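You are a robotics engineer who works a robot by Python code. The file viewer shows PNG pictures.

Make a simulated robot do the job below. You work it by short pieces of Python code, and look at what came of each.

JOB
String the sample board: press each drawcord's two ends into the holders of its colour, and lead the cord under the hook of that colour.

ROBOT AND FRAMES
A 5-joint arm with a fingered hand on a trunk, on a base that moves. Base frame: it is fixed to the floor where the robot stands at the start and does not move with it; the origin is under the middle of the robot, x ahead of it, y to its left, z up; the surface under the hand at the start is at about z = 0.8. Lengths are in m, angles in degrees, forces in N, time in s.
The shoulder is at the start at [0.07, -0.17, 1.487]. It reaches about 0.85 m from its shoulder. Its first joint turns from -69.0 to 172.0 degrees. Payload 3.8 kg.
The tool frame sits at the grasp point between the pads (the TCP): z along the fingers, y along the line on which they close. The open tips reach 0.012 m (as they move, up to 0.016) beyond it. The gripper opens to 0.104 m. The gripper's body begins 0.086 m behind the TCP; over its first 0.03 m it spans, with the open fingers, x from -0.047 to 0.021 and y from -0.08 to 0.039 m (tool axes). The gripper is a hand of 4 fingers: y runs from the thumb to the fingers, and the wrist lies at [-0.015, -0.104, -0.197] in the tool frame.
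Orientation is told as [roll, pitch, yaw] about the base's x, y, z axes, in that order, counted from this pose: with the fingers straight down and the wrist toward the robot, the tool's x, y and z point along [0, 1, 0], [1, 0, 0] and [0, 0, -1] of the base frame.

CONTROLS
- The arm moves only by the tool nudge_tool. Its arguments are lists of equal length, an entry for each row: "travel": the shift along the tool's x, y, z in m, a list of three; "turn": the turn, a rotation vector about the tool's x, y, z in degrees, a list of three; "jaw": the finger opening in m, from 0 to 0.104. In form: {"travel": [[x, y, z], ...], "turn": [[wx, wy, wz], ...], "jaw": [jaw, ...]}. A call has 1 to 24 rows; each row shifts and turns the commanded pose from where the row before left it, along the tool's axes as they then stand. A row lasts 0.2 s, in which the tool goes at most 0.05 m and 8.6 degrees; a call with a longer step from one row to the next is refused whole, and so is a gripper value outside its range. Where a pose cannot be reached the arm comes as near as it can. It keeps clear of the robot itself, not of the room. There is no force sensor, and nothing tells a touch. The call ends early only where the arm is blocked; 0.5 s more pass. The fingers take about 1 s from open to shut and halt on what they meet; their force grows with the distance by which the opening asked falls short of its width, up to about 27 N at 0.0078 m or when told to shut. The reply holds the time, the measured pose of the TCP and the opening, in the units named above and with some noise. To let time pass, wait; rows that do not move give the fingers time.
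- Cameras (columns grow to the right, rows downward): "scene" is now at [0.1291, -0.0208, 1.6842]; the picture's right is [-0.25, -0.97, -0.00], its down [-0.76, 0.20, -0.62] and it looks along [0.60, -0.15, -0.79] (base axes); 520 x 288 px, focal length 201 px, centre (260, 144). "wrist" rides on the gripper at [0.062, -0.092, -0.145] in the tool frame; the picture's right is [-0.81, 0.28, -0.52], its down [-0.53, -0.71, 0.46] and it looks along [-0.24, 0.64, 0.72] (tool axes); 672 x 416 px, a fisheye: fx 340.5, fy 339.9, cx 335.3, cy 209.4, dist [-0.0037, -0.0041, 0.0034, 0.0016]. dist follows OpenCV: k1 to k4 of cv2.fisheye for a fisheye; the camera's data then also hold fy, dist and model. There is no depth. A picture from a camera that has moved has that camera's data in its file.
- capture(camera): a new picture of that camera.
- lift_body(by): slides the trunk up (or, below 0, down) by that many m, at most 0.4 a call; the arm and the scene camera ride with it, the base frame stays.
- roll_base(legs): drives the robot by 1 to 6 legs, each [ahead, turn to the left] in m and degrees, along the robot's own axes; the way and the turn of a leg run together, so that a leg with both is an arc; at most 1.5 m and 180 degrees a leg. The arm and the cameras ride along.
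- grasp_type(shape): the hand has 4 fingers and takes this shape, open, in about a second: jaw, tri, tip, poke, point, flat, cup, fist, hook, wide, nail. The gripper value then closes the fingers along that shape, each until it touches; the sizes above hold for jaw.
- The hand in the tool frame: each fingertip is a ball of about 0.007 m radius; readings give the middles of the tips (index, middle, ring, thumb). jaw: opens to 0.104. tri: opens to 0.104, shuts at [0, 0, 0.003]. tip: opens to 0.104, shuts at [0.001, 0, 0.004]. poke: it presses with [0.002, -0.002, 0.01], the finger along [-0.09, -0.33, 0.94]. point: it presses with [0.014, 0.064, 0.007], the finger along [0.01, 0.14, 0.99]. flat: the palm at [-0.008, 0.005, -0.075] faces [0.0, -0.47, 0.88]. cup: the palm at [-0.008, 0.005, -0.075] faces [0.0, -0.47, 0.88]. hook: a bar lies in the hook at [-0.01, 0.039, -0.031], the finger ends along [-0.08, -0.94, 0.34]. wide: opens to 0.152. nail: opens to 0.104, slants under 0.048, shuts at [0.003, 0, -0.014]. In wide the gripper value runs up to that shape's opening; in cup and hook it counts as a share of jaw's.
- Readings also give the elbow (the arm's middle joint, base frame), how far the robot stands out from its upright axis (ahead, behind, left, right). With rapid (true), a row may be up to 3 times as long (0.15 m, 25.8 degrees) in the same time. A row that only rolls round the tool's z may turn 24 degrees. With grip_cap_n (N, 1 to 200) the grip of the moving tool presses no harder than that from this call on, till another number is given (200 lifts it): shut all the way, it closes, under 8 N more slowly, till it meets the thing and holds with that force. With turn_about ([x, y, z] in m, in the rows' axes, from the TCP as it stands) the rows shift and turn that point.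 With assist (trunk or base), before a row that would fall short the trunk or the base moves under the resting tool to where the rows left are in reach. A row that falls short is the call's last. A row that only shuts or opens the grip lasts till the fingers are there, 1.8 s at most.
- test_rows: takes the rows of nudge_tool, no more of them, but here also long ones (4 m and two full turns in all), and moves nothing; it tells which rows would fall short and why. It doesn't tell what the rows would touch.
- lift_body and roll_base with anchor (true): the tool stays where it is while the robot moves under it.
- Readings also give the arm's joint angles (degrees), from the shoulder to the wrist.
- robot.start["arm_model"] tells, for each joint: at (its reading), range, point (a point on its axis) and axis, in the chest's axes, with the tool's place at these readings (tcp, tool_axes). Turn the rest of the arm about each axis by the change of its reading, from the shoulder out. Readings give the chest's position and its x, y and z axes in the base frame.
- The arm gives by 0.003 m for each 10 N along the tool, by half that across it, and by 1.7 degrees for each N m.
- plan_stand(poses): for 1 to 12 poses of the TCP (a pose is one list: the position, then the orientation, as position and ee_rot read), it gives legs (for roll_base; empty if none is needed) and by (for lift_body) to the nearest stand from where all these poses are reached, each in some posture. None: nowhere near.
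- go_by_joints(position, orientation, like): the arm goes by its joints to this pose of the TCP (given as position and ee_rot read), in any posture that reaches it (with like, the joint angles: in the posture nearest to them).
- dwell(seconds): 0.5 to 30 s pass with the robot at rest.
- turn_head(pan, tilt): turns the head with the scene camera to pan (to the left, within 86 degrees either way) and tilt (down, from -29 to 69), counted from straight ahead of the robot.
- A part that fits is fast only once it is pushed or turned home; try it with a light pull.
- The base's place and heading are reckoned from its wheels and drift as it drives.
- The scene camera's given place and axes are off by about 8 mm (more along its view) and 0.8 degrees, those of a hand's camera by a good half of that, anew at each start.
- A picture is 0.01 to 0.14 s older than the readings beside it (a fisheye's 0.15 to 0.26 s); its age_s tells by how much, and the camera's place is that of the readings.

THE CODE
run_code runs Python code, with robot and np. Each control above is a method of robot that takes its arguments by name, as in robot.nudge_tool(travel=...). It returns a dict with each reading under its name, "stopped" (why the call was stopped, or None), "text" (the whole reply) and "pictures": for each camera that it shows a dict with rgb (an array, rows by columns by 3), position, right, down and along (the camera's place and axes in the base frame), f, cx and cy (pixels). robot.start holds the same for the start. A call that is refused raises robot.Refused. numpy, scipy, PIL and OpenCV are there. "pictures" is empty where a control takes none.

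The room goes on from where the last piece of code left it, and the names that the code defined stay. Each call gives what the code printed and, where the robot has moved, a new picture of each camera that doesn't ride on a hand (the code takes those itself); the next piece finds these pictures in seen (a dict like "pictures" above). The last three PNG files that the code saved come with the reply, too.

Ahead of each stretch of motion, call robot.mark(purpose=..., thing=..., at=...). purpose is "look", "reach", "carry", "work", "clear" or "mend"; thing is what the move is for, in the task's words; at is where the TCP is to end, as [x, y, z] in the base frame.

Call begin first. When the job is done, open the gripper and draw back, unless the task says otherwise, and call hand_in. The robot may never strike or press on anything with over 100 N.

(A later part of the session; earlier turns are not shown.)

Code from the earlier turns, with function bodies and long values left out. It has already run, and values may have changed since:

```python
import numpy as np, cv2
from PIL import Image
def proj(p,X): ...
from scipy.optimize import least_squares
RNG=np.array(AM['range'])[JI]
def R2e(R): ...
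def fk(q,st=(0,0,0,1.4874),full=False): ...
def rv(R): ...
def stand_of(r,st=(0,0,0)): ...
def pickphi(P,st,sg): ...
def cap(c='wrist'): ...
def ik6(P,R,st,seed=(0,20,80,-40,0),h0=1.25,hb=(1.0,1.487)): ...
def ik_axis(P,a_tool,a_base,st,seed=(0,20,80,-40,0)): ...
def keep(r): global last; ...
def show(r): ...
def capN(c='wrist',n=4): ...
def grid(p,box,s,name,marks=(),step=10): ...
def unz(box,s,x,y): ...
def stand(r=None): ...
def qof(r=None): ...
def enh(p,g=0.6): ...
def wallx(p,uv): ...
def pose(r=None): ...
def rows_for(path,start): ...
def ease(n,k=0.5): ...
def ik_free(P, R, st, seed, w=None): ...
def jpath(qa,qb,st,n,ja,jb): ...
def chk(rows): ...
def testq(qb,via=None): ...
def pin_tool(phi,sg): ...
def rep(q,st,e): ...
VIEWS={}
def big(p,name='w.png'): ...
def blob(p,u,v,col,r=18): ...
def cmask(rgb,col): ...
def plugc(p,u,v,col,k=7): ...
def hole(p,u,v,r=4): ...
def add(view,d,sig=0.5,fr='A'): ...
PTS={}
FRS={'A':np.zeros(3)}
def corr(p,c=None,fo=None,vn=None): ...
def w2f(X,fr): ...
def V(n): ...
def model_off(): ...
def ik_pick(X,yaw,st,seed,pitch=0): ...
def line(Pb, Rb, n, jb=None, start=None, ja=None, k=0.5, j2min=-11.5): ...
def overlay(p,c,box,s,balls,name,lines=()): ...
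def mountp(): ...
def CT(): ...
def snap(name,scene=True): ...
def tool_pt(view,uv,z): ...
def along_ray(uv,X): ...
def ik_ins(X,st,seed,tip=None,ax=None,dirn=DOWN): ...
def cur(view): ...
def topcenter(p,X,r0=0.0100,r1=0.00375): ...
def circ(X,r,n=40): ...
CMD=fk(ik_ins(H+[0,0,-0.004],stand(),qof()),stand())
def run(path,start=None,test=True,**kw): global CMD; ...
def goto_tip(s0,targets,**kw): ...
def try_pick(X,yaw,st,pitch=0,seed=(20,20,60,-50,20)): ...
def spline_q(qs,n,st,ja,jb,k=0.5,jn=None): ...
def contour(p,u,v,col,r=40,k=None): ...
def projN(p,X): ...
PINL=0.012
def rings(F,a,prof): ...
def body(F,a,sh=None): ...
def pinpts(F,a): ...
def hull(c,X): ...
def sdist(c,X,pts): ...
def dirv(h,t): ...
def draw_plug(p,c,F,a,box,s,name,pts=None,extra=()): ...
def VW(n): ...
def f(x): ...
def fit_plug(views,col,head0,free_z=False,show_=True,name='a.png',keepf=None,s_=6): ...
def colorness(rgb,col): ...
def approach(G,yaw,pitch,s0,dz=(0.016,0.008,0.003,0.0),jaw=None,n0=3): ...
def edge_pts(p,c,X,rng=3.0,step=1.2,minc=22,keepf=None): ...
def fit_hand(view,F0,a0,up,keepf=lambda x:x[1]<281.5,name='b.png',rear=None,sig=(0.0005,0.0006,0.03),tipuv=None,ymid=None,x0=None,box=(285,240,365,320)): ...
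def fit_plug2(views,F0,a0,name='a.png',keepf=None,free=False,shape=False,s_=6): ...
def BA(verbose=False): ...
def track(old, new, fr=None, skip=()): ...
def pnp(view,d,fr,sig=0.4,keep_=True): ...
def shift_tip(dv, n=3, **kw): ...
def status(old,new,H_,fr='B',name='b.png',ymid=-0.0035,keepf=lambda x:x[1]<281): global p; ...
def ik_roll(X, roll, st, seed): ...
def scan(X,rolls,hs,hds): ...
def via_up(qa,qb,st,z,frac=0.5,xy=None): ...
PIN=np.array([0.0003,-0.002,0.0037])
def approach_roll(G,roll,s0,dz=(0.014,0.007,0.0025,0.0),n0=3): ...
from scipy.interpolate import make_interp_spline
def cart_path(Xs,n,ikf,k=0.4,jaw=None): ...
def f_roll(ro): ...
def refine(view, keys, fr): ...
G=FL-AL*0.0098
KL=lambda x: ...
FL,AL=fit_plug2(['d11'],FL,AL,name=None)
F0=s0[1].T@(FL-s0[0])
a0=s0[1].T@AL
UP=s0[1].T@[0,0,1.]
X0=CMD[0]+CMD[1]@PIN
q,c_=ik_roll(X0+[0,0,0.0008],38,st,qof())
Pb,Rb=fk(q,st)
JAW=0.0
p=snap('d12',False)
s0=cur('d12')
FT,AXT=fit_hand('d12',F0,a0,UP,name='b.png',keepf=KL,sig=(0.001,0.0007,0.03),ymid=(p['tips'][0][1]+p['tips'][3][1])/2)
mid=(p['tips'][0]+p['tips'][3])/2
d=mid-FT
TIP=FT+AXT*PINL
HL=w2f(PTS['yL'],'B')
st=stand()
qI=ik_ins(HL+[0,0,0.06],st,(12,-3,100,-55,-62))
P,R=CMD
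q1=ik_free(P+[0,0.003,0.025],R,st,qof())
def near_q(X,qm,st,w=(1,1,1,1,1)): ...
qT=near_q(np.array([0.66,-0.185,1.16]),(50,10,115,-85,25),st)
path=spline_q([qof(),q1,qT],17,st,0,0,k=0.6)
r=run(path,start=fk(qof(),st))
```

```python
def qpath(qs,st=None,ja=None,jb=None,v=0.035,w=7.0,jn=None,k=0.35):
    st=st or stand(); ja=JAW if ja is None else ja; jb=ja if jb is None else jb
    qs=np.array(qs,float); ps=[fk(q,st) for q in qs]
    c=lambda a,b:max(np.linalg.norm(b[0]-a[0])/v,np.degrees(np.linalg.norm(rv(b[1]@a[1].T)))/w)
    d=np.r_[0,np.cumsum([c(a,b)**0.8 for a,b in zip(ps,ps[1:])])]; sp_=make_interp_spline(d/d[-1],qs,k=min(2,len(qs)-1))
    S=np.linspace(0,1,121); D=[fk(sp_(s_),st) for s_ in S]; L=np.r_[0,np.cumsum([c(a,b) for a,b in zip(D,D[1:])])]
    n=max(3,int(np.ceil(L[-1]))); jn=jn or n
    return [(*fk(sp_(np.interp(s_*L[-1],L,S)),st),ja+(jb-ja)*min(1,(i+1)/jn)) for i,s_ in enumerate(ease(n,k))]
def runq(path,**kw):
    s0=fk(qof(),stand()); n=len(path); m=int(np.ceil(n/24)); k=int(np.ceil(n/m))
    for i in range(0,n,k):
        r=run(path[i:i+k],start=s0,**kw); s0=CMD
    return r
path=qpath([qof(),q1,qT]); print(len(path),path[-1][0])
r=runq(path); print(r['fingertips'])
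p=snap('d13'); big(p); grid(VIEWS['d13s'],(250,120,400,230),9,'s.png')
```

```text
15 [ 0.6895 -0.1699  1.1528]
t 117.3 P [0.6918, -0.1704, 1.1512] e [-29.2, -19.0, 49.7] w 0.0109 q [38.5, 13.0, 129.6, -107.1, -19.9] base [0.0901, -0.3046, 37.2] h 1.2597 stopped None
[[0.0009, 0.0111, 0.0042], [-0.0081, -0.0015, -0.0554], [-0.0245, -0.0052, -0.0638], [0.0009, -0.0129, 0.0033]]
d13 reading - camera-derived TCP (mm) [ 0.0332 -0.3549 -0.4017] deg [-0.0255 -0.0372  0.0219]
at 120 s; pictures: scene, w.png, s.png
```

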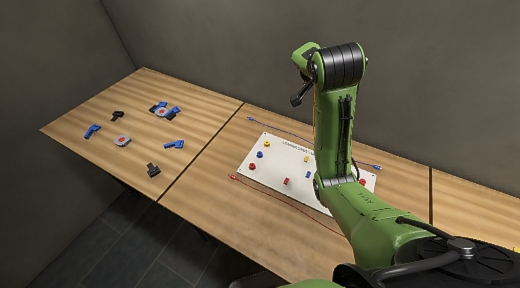

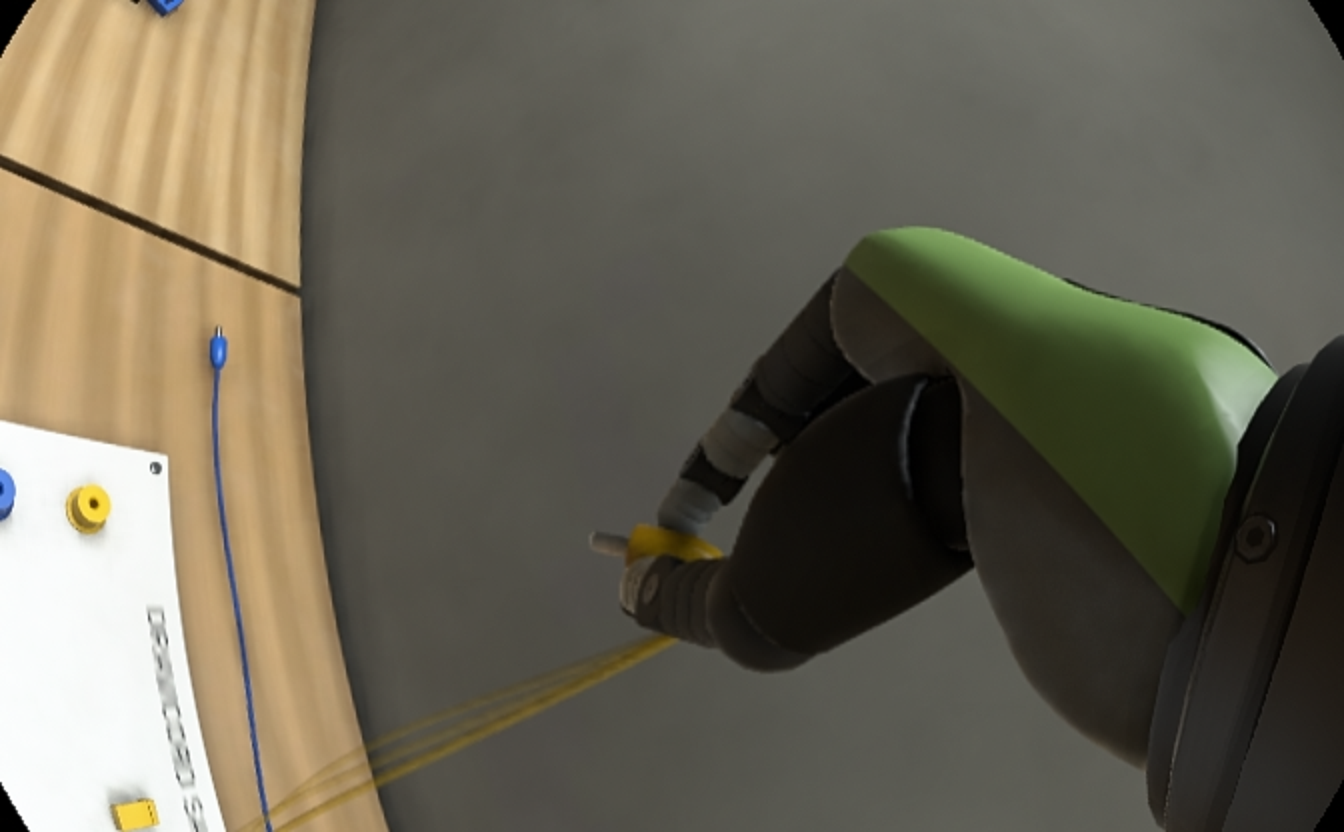

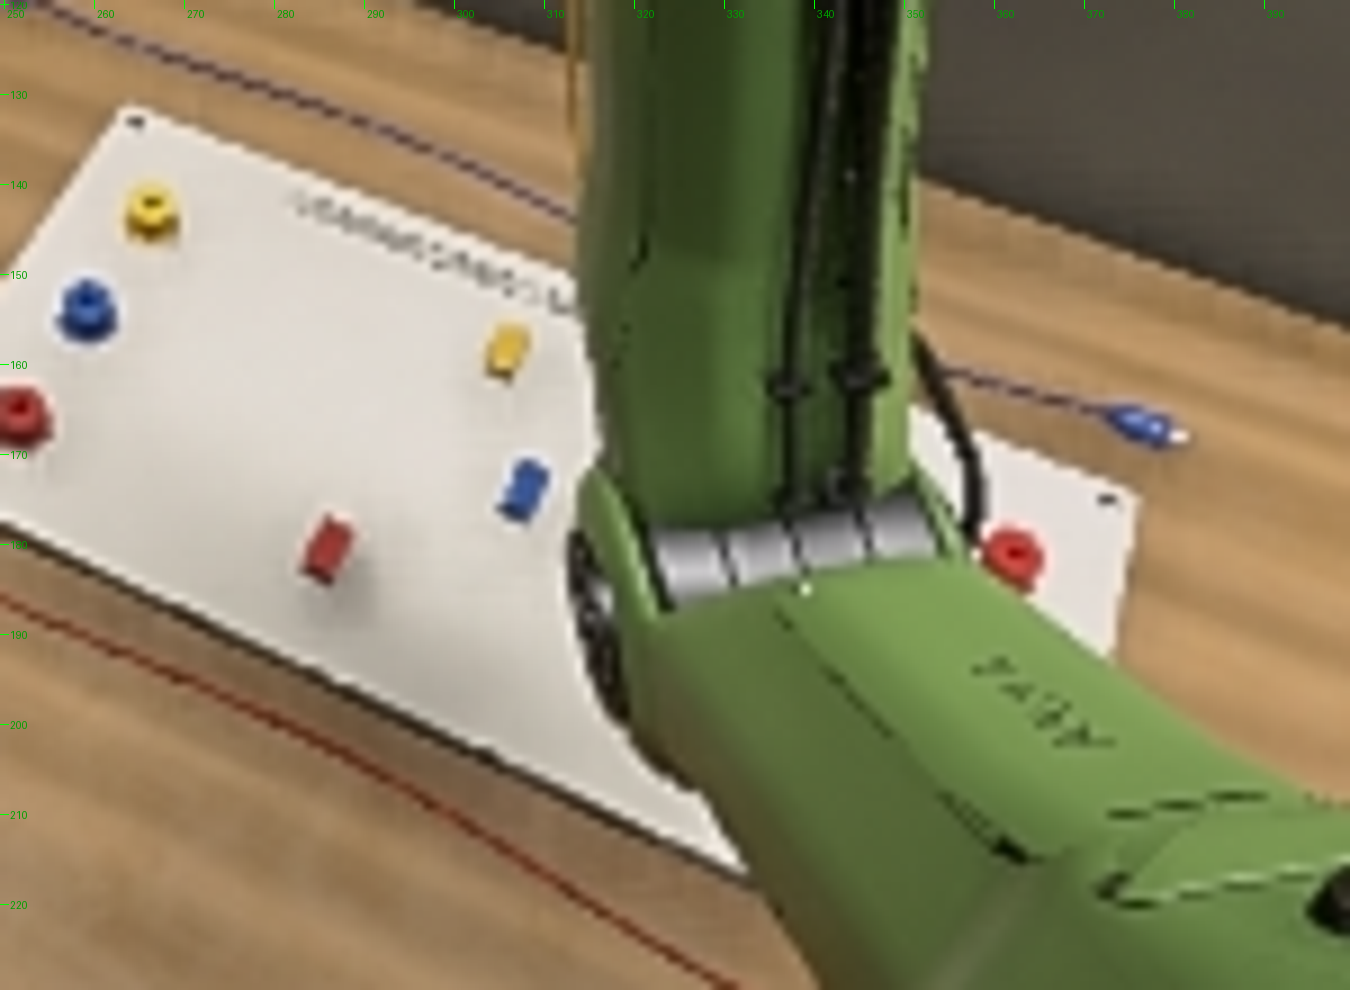

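```python
st=stand()
qa=ik_ins(np.array([0.662,-0.075,1.0]),st,(20,0,115,-75,-55)); qb=ik_ins(np.array([0.668,-0.061,0.91]),st,qa); qc=ik_ins(HL+[0,0,0.04],st,qb)
for q in(qa,qb,qc): print(rep(q,st,0))
path=qpath([qof(),qa,qb,qc],v=0.025,k=0.6); print([a[0].round(3) for a in path[::2]])
r=runq(path); print(r['fingertips'])
p=snap('d14'); big(p); grid(VIEWS['d14s'],(250,120,400,230),9,'s.png')
```

```text
q[ 19  -5 122 -78 -67] e[-52  -4  86] elbow[ 0.34 -0.29  0.95] wrist z 1.15 
q[ 11  -6 111 -60 -68] e[-52  -4  86] elbow[ 0.3  -0.31  0.93] wrist z 1.06 
q[ 11  -4 103 -51 -66] e[-52  -4  85] elbow[ 0.31 -0.32  0.93] wrist z 1.02 
[array([ 0.688, -0.163,  1.144]), array([ 0.679, -0.14 ,  1.12 ]), array([ 0.667, -0.107,  1.081]), array([ 0.658, -0.076,  1.029]), array([ 0.659, -0.063,  0.971]), array([ 0.667, -0.06 ,  0.923]), array([ 0.68 , -0.061,  0.895])]
t 122.9 P [0.68, -0.0598, 0.8947] e [-52.0, -4.1, 84.6] w 0.01 q [10.8, -4.0, 103.2, -50.7, -65.9] base [0.0901, -0.3046, 37.2] h 1.2598 stopped None
[[0.0009, 0.0111, 0.0042], [-0.0081, -0.0015, -0.0554], [-0.0245, -0.0052, -0.0638], [0.0018, -0.0128, 0.0029]]
d14 reading - camera-derived TCP (mm) [-0.2988 -0.4545 -0.0235] deg [ 0.0182 -0.0612  0.0507]
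at 123 s; pictures: scene, w.png, s.png
```

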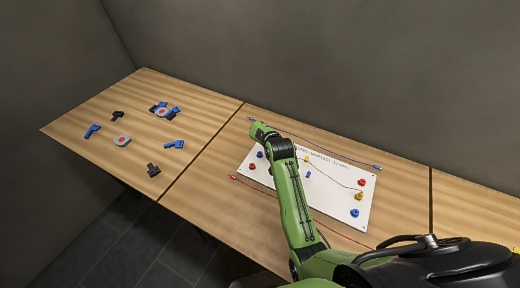

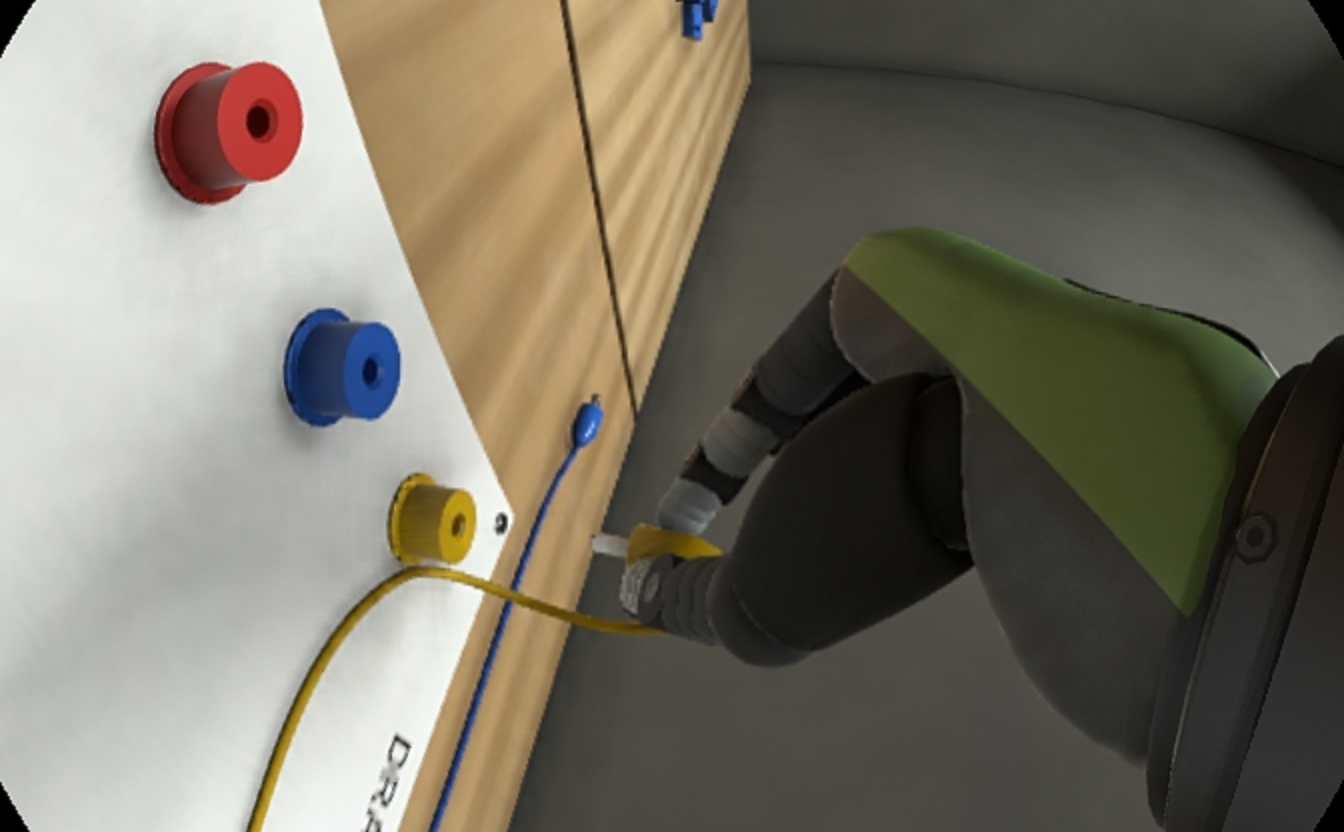

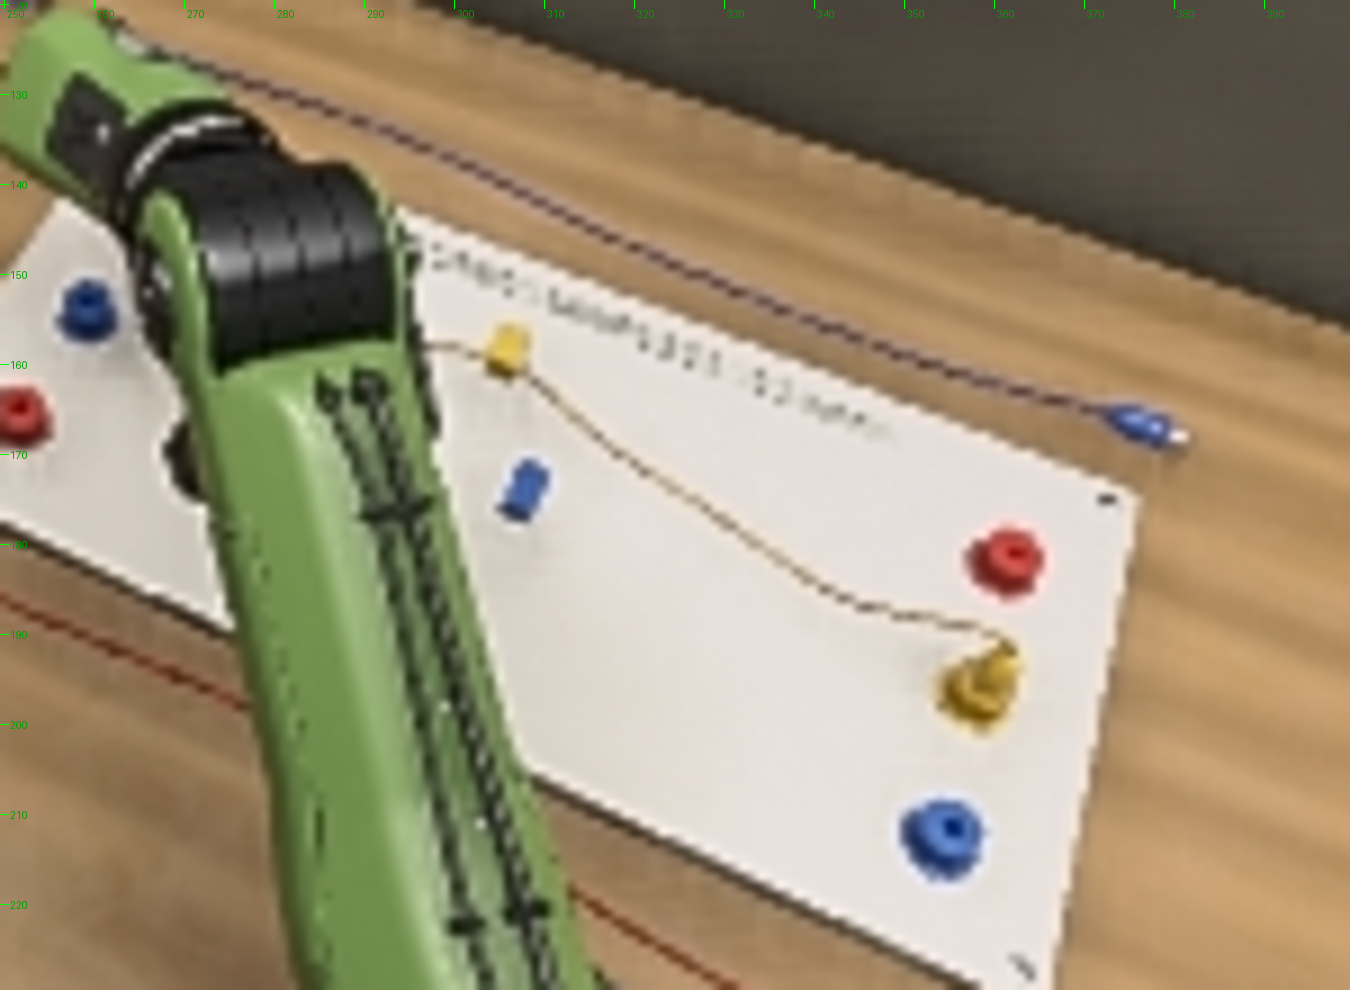

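```python
import inspect
print({k:np.round(v,4) for k,v in PTS.items()}); print(FRS); print(list(VIEWS)[-12:])
big(VIEWS['d14'])
```

```text
{'bL': array([ 0.6222, -0.0563,  0.8303]), 'bR': array([ 0.5279, -0.43  ,  0.8301]), 'c1': array([ 0.7495, -0.0225,  0.8142]), 'c2': array([ 0.7103, -0.4899,  0.8142]), 'c3': array([ 0.4813, -0.4713,  0.8142]), 'c4': array([ 0.5207, -0.0033,  0.8142]), 'hb': array([ 0.605 , -0.2548,  0.8307]), 'hr': array([ 0.5485, -0.1905,  0.8307]), 'hy': array([ 0.6692, -0.2302,  0.8306]), 'pbL': array([0.8052, 0.0657, 0.8084]), 'pbR': array([ 0.752 , -0.4906,  0.8085]), 'prL': array([ 0.4969, -0.0018,  0.8085]), 'prR': array([ 0.4399, -0.5589,  0.8085]), 'pyL': array([ 0.8592, -0.0378,  0.8085]), 'pyR': array([ 0.81  , -0.5938,  0.8085]), 'rL': array([ 0.5603, -0.051 ,  0.8301]), 'rR': array([ 0.6513, -0.4404,  0.8301]), 's1': array([ 0.7381, -0.0323,  0.8155]), 's2': array([ 0.7007, -0.4785,  0.8155]), 'yL': array([ 0.6839, -0.0615,  0.8301]), 'yR': array([ 0.5895, -0.4352,  0.8301]), 'tyL': array([ 0.8582, -0.0181,  0.8123]), 's4': array([ 0.5306, -0.0148,  0.8155])}
{'A': array([0., 0., 0.]), 'B': array([-0.0004,  0.0007, -0.0006])}
['d6s', 'd7', 'd7s', 'd8', 'd9', 'd10', 'd11', 'd12', 'd13', 'd13s', 'd14', 'd14s']
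at 123 s; pictures: w.png
```

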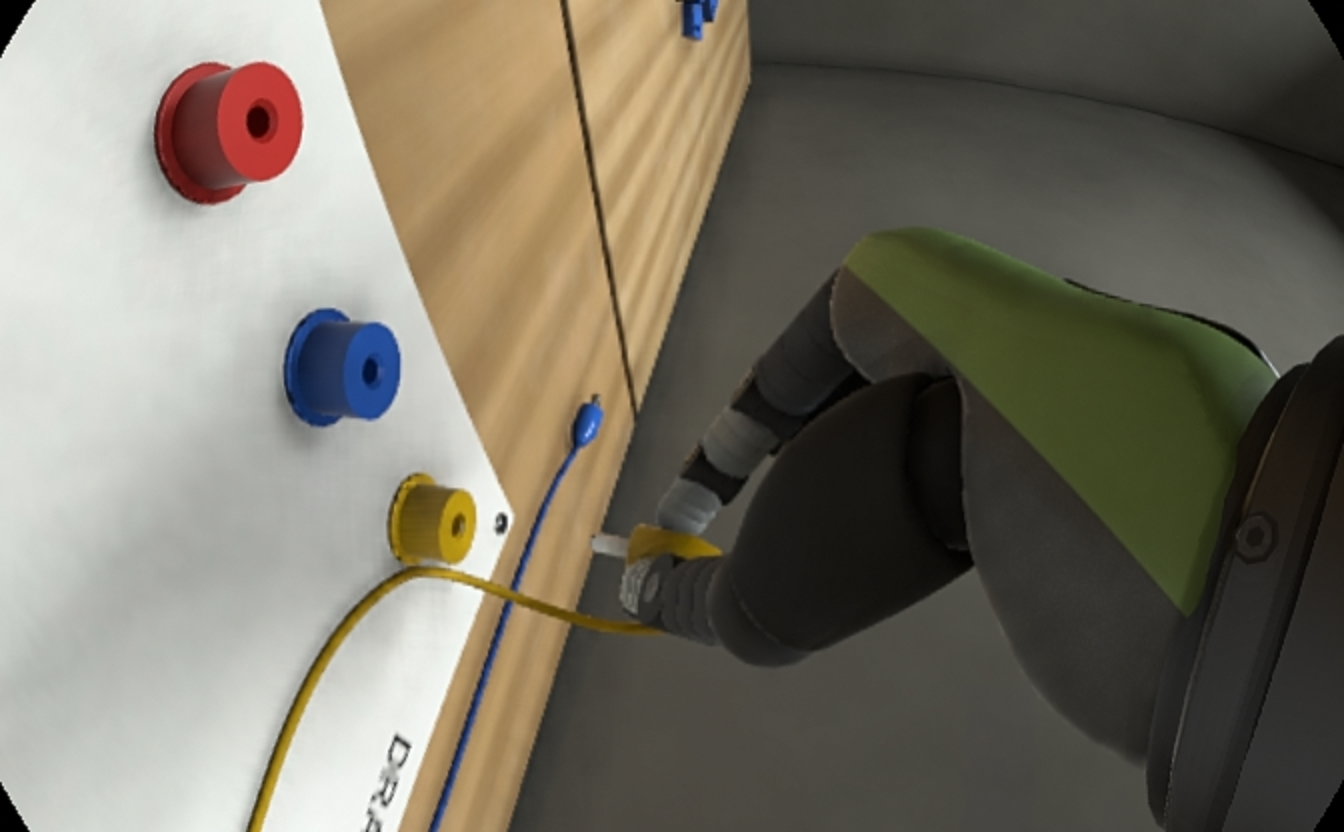

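```python
p=VIEWS['d14']
d={k:hole(p,*uv,r=r) for k,uv,r in [('yL',(228.5,262),4),('bL',(186.5,184.5),5),('rL',(130,60),7)]}
d['s1']=(250,261); d['c1']=(257,257); d['pbL']=plugc(p,293.5,212,'b')[0] if True else None
print(d)
pnp('d14',d,'B')
s0=cur('d14')
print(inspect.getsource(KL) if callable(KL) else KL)
F_,A_=fit_hand('d14',F0,a0,UP,keepf=KL,sig=(0.002,0.002,0.15),ymid=-0.0035)
print('nominal tip',((s0[0]+s0[1]@TIP-HL)*1e3).round(1),'refit tip',((s0[0]+s0[1]@(F_+A_*PINL)-HL)*1e3).round(1),'axis',(s0[1]@A_).round(3))
print(HL,TIP,AXT,FT, CMD[0], pose()[0])
grid(p,(200,230,380,330),7,'a.png',[tuple(d['yL']),tuple(d['s1']),tuple(d['c1'])])
```

```text
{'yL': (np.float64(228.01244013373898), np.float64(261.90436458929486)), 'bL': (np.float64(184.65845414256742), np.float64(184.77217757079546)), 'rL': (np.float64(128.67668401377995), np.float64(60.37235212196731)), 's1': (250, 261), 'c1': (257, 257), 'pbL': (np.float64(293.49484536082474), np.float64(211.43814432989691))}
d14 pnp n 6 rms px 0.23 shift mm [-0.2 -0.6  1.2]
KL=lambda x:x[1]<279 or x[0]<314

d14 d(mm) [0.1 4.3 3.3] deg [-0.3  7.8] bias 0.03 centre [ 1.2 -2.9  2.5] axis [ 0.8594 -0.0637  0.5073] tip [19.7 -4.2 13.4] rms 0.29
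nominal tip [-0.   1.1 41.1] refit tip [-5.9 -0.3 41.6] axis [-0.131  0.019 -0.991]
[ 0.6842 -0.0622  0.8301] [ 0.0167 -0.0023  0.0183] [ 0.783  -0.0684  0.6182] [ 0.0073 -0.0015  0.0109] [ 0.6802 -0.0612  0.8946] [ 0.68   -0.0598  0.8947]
at 123 s; pictures: b.png, a.png
```

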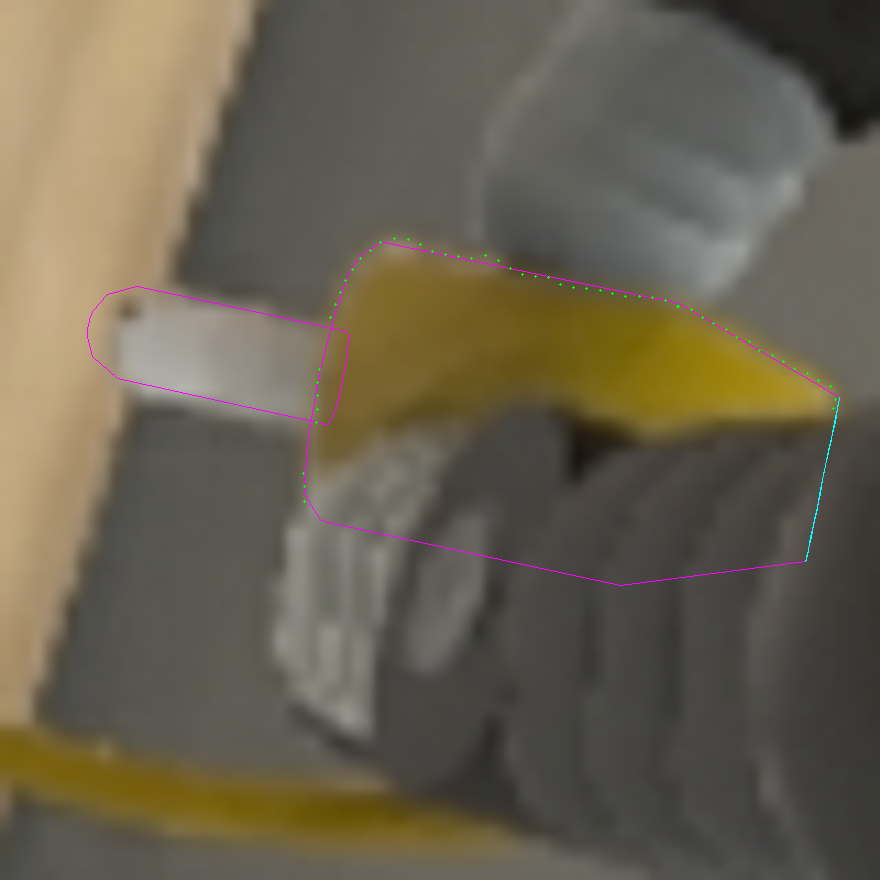

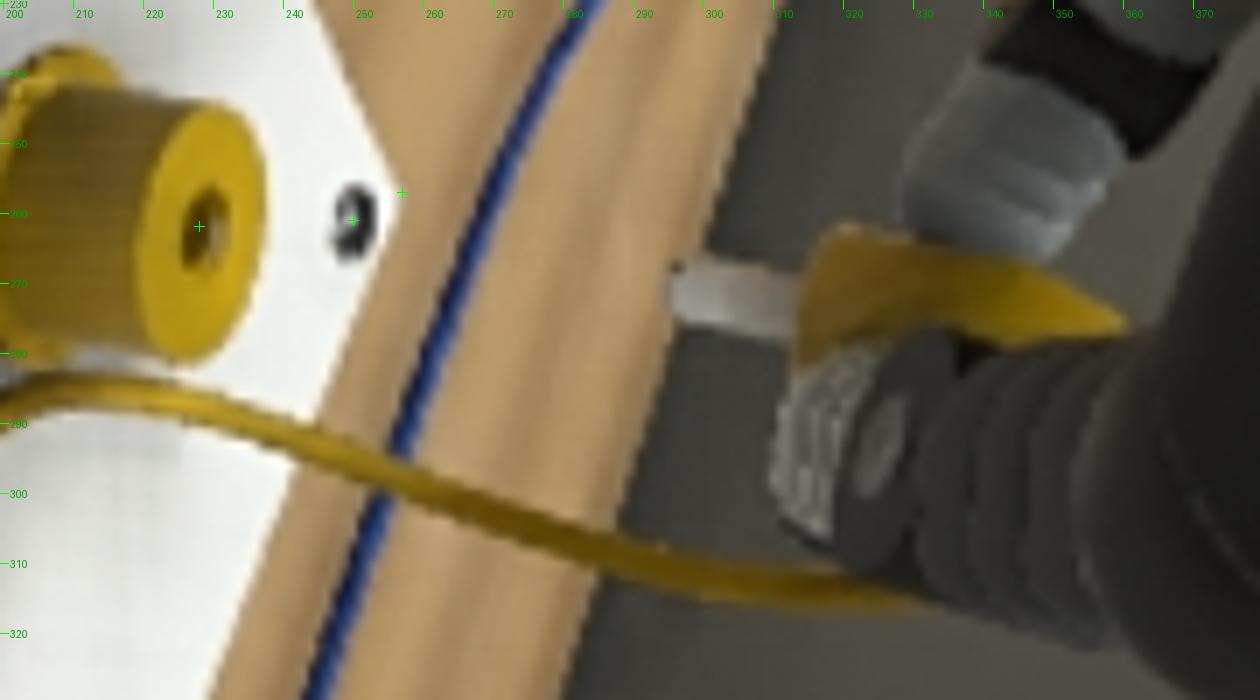

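```python
print(F0,a0,UP)
for n in ['d9','d10','d11','d12','d13','d14']:
    p=VIEWS[n]; print(n,'tips',p['tips'][0],p['tips'][3],p['w'], p['Pr'].round(3))
    try: fit_hand(n,F0,a0,UP,keepf=KL,name='b.png')
    except Exception as e: print(e)
ims=[np.array(Image.fromarray(VIEWS[n]['rgb']).crop((285,240,365,320)).resize((440,440),Image.BICUBIC)) for n in ['d9','d10','d11','d12','d13','d14']]
Image.fromarray(np.vstack([np.hstack(ims[:3]),np.hstack(ims[3:])])).save('a.png')
```

```text
[0.0068 0.0008 0.011 ] [ 0.7832 -0.0693  0.6179] [ 0.6192  0.0031 -0.7852]
d9 tips [0.0008 0.0154 0.0045] [ 0.0017 -0.0157  0.0028] 0.0137 [ 0.671 -0.304  0.825]
d9 d(mm) [-1.3  3.1  0.1] deg [ 6.1 -2.9] bias 0.48 centre [-1.8 -1.5  4.2] axis [ 0.7411 -0.174   0.6484] tip [14.1 -5.3 18.1] rms 0.31
d10 tips [0.0015 0.0089 0.0038] [ 0.0016 -0.0129  0.0027] 0.0058 [ 0.67  -0.304  0.825]
d10 d(mm) [-1.6  3.5  0. ] deg [ 4.1 -1.6] bias 0.34 centre [-2.1 -1.9  4. ] axis [ 0.7595 -0.1401  0.6352] tip [14.3 -5.  17.6] rms 0.33
d11 tips [-0.0005  0.0211  0.0043] [ 0.002  -0.0243  0.0043] 0.0261 [ 0.668 -0.305  0.827]
d11 d(mm) [-0.   0.1 -0. ] deg [-0.  -0.1] bias 0.02 centre [-0.7  1.3  5.1] axis [ 0.7816 -0.0692  0.6199] tip [16.1 -0.2 18.5] rms 0.23
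d12 tips [0.0026 0.0107 0.0031] [ 0.0019 -0.0133  0.0022] 0.0126 [ 0.668 -0.305  0.824]
d12 d(mm) [0.5 2.1 0.2] deg [-0.1 -0.1] bias 0.21 centre [-0.2 -0.7  5.2] axis [ 0.7818 -0.0679  0.6198] tip [16.6 -2.2 18.5] rms 0.18
d13 tips [0.0009 0.0111 0.0042] [ 0.0009 -0.0129  0.0033] 0.0109 [ 0.692 -0.17   1.151]
d13 d(mm) [0.7 2.2 0.1] deg [-4.7  0.2] bias -0.05 centre [-0.2 -0.8  5.5] axis [0.787  0.012  0.6169] tip [16.8 -0.5 18.7] rms 0.13
d14 tips [0.0009 0.0111 0.0042] [ 0.0018 -0.0128  0.0029] 0.01 [ 0.68  -0.06   0.895]
d14 d(mm) [0.8 2.3 0.2] deg [-3.4  2.2] bias 0.07 centre [-0.1 -0.9  5.4] axis [ 0.8077 -0.0104  0.5895] tip [17.3 -1.1 18.1] rms 0.38
at 123 s; pictures: b.png, a.png
```

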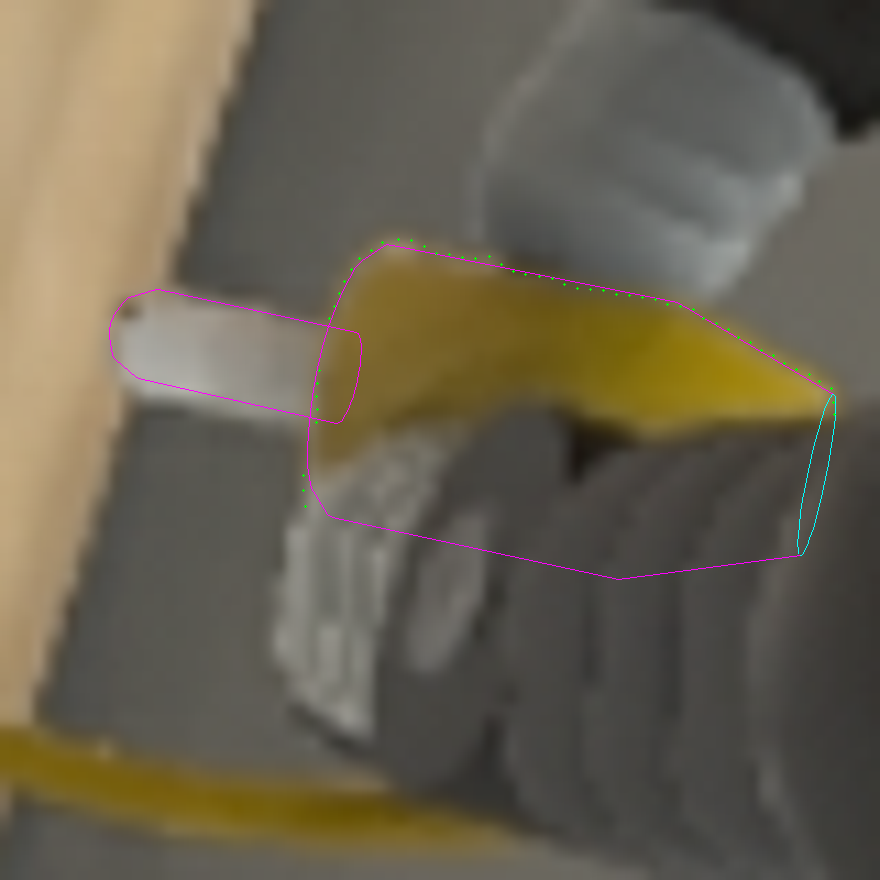

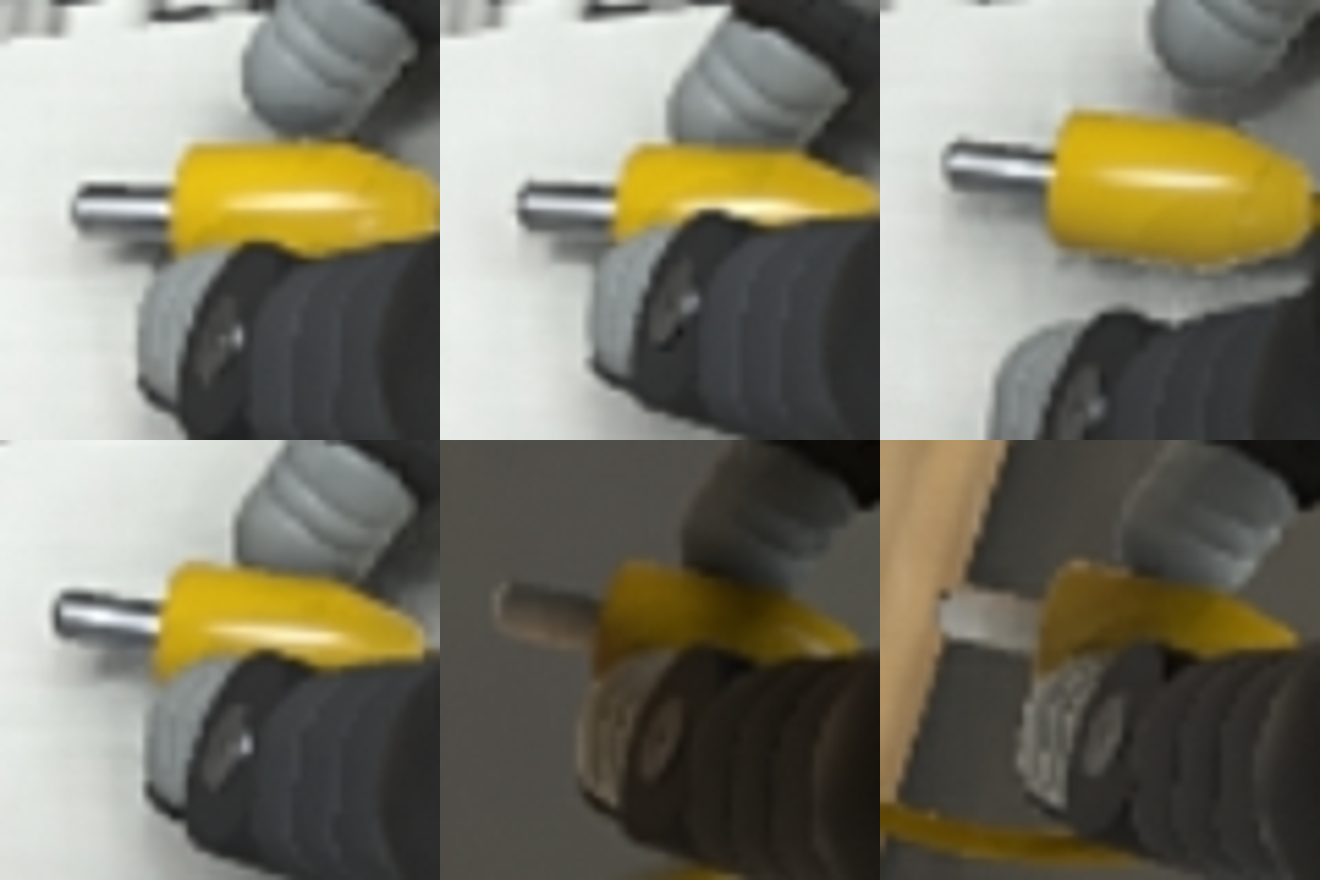

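```python
FT,AXT=fit_hand('d14',F0,a0,UP,keepf=KL,ymid=-0.00085,tipuv=np.array([299.0,271.0]),sig=(0.001,0.0007,0.06),name='a.png'); TIP=FT+AXT*PINL
s0=cur('d14'); print((s0[0]+s0[1]@TIP-HL)*1e3, s0[1]@AXT)
robot.mark(purpose='carry',thing='yellow drawcord, left end',at=[0.682,-0.061,0.857])
X0=s0[0]+s0[1]@TIP; X1=HL+[0,0,0.006]
goto_tip(s0,[X0+(X1-X0)*s for s in ease(4,0.5)])
p=snap('d15'); pnp('d15',track('d14','d15'),'B'); s0=cur('d15')
F_,A_=fit_hand('d15',F0,a0,UP,keepf=KL,ymid=-0.00085,sig=(0.001,0.0007,0.06),name=None)
print('nominal tip',((s0[0]+s0[1]@TIP-HL)*1e3).round(1),'refit tip',((s0[0]+s0[1]@(F_+A_*PINL)-HL)*1e3).round(1),'axis',(s0[1]@A_).round(3))
draw_plug(p,CT(),FT,AXT,(260,230,365,320),10,'b.png',np.zeros((0,2)))
```

```text
d14 d(mm) [ 0.7  2.4 -0. ] deg [-3.1  1.2] bias 0.2 centre [-0.2 -1.   5.5] axis [ 0.798  -0.0157  0.6024] tip [16.9 -1.3 18.5] rms 0.42
[ 0.069   2.1214 40.839 ] [-0.0138  0.0564 -0.9983]
t 124.3 P [0.6789, -0.0612, 0.8607] e [-52.9, -1.2, 86.0] w 0.01 q [9.6, -3.9, 98.0, -45.7, -68.9] base [0.0902, -0.3046, 37.2] h 1.2597 stopped None
d15 reading - camera-derived TCP (mm) [-0.4215 -0.4722  1.3814] deg [ 0.1185  0.0131 -0.0823]
d15 pnp n 2 rms px 0.05 shift mm [1.  0.5 1.2]
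d15 d(mm) [0.8 2.5 0. ] deg [-1.3  2.2] bias 0.04 centre [-0.2 -1.   5.5] axis [ 0.8069 -0.0467  0.5889] tip [17.1 -2.  18.2] rms 0.37
nominal tip [0.7 0.8 5.8] refit tip [0.2 0.1 5.8] axis [-0.019 -0.027 -0.999]
at 124 s; pictures: scene, a.png, b.png
```

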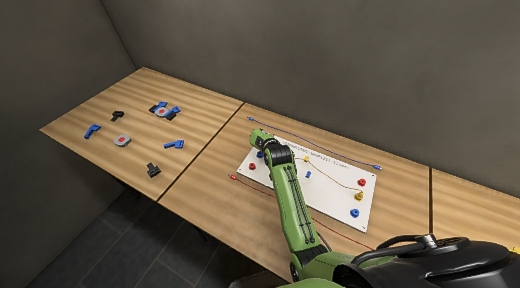

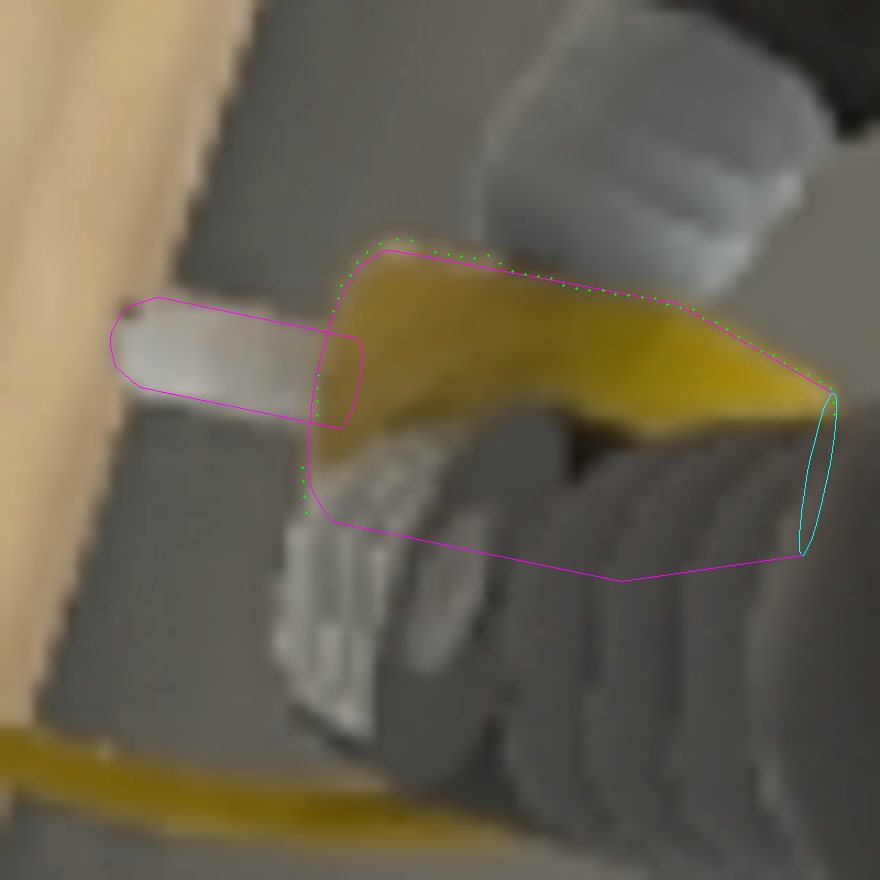

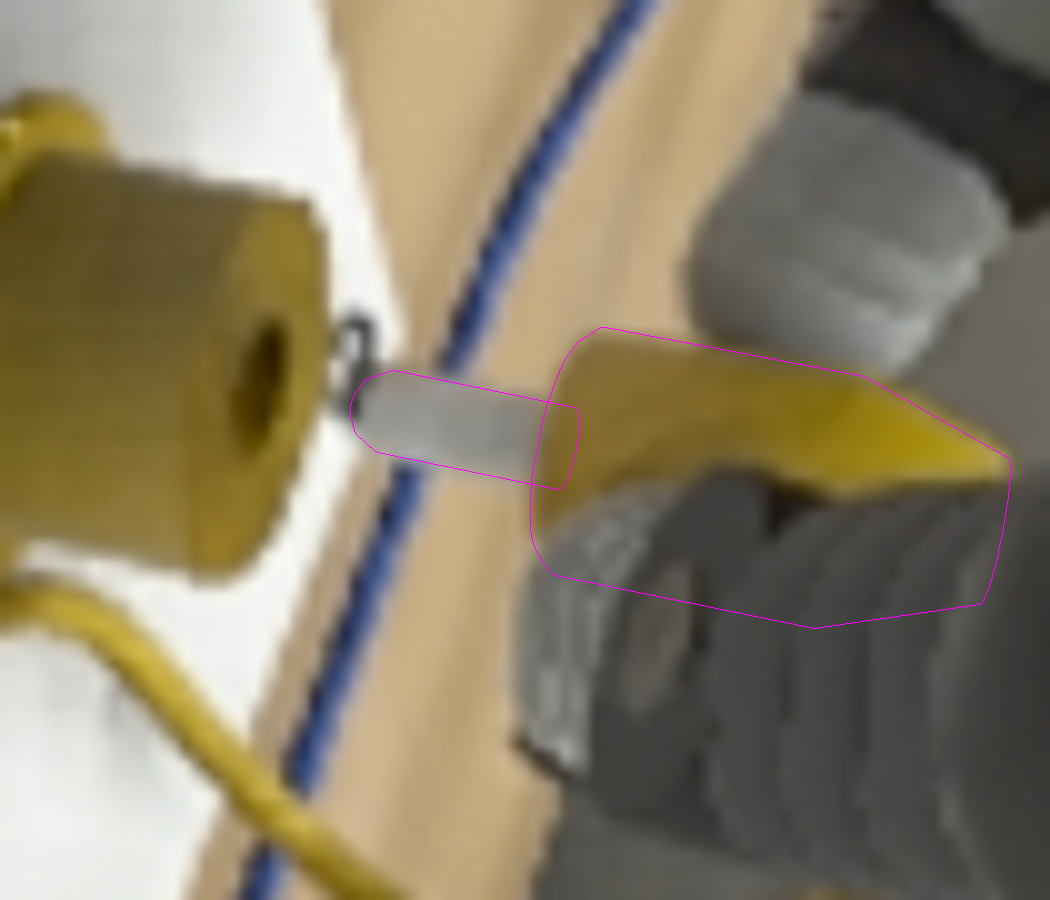

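```python
p=VIEWS['d15']; c=VW('d15')
d={k:hole(p,*proj(c,PTS[k]),r=r) for k,r in [('yL',6),('bL',7),('rL',9)]}
d['pbL']=plugc(p,*proj(c,PTS['pbL']),'b')[0]
print(d,{k:proj(c,PTS[k]) for k in d})
grid(p,(150,10,370,330),3,'a.png',[tuple(v) for v in d.values()],step=20)
```

```text
{'yL': (np.float64(285.34758227615373), np.float64(267.4668321382607)), 'bL': (np.float64(257.8117088607595), np.float64(183.6344936708861)), 'rL': (np.float64(219.5320392890552), np.float64(36.73971000935454)), 'pbL': (np.float64(329.9375), np.float64(216.47916666666666))} {'yL': array([284.3675, 268.5526]), 'bL': array([258.1988, 183.4969]), 'rL': array([219.6123,  36.7737]), 'pbL': array([329.7936, 216.7208])}
at 124 s; pictures: a.png
```

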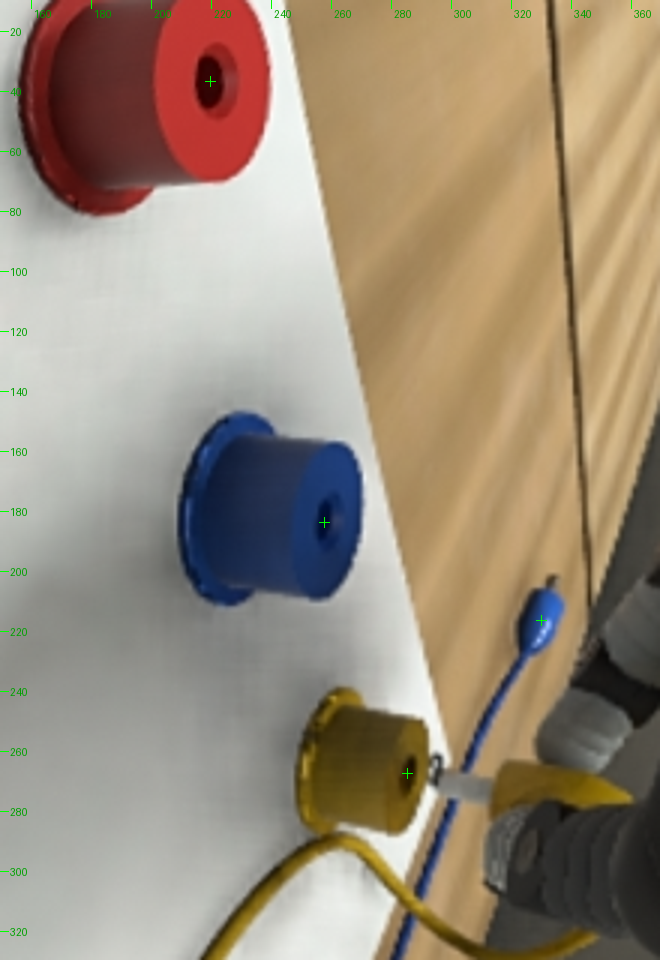

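```python
d={'yL':(285.5,268.2),'bL':(259.5,183.5),'rL':(222,36.5),'pbL':(329.9,216.5)}
pnp('d15',d,'B'); s0=cur('d15'); c=VW('d15')
print('nominal tip',((s0[0]+s0[1]@TIP-HL)*1e3).round(1),'refit tip',((s0[0]+s0[1]@(F_+A_*PINL)-HL)*1e3).round(1))
L=[]
for k in ['yL','bL','rL']:
    X=PTS[k]
    L+=[(circ(X,0.011),(0,255,0)),(circ(X,0.004),(0,255,255))]
overlay(p,c,(190,0,330,300),4,[],'a.png',L)
```

```text
d15 pnp n 4 rms px 0.15 shift mm [0.8 0.1 0.6]
nominal tip [0.5 0.4 5.4] refit tip [ 0.1 -0.3  5.4]
at 124 s; pictures: a.png
```

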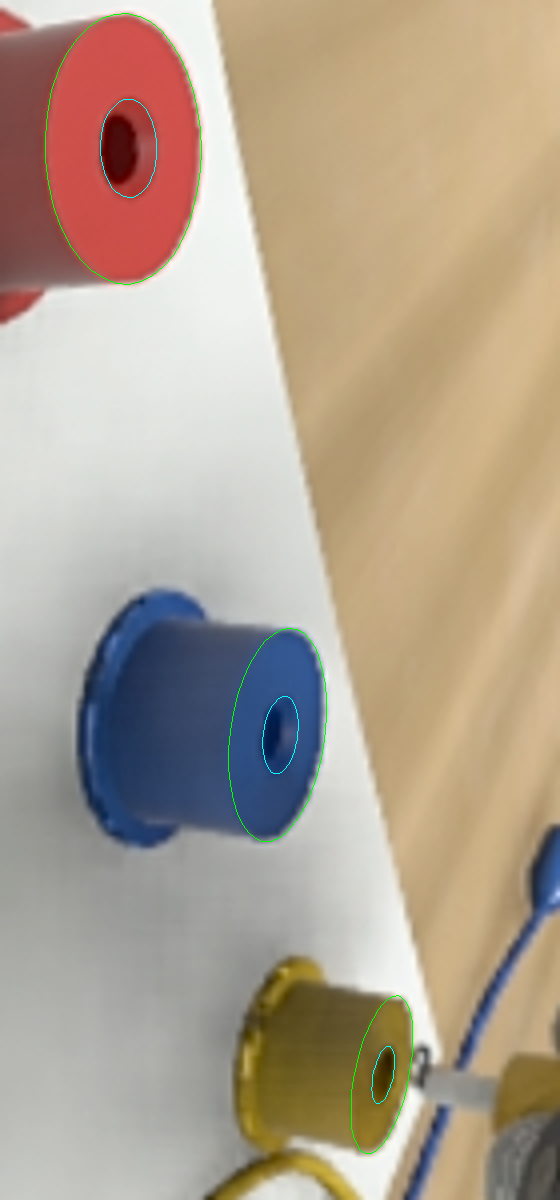

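```python
robot.mark(purpose='work',thing='yellow drawcord, left end into its holder',at=[0.679,-0.061,0.842])
shift_tip(np.array([-0.0003,-0.0001,-0.0084]),n=3)
def look_ins(name,old,H_,fr='B',ymid=-0.00085,box=(260,230,365,320),sig=(0.002,0.001,0.1),keepf=None):
    global p,s0,F_,A_
    p=snap(name); pnp(name,track(old,name),fr); s0=cur(name)
    F_,A_=fit_hand(name,FT,AXT,UP,keepf=keepf or KL,ymid=ymid,sig=sig,name=None)
    print('nominal tip',((s0[0]+s0[1]@TIP-H_)*1e3).round(1),'refit tip',((s0[0]+s0[1]@(F_+A_*PINL)-H_)*1e3).round(1),'axis',(s0[1]@A_).round(3),'tips',last['fingertips'][0],last['fingertips'][3],'chest',last['chest axes'][2])
    draw_plug(p,CT(),FT,AXT,box,10,'b.png',np.zeros((0,2)))
look_ins('d16','d15',HL)
```

```text
t 125.1 P [0.6799, -0.0625, 0.8539] e [-53.0, -1.2, 86.1] w 0.0101 q [9.4, -3.8, 96.8, -44.2, -68.9] base [0.0901, -0.3046, 37.2] h 1.2598 stopped None
d16 reading - camera-derived TCP (mm) [ 0.7044 -1.3559  0.7195] deg [ 0.1016 -0.0695  0.0597]
d16 pnp n 3 rms px 0.32 shift mm [ 0.2 -0.4 -0.7]
d16 d(mm) [ 0.2  0.6 -0.2] deg [ 9.3 11.8] bias 0.11 centre [-0.2 -1.5  5.8] axis [ 0.8907 -0.1711  0.4212] tip [19.  -5.2 14.8] rms 0.55
nominal tip [-0.1 -0.5 -2. ] refit tip [-4.6 -4.2 -1.5] axis [-0.209 -0.139 -0.968] tips [0.0009, 0.0111, 0.0042] [0.0016, -0.0122, 0.0026] chest [-0.0002, -0.0002, 1.0]
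at 125 s; pictures: scene, b.png
```

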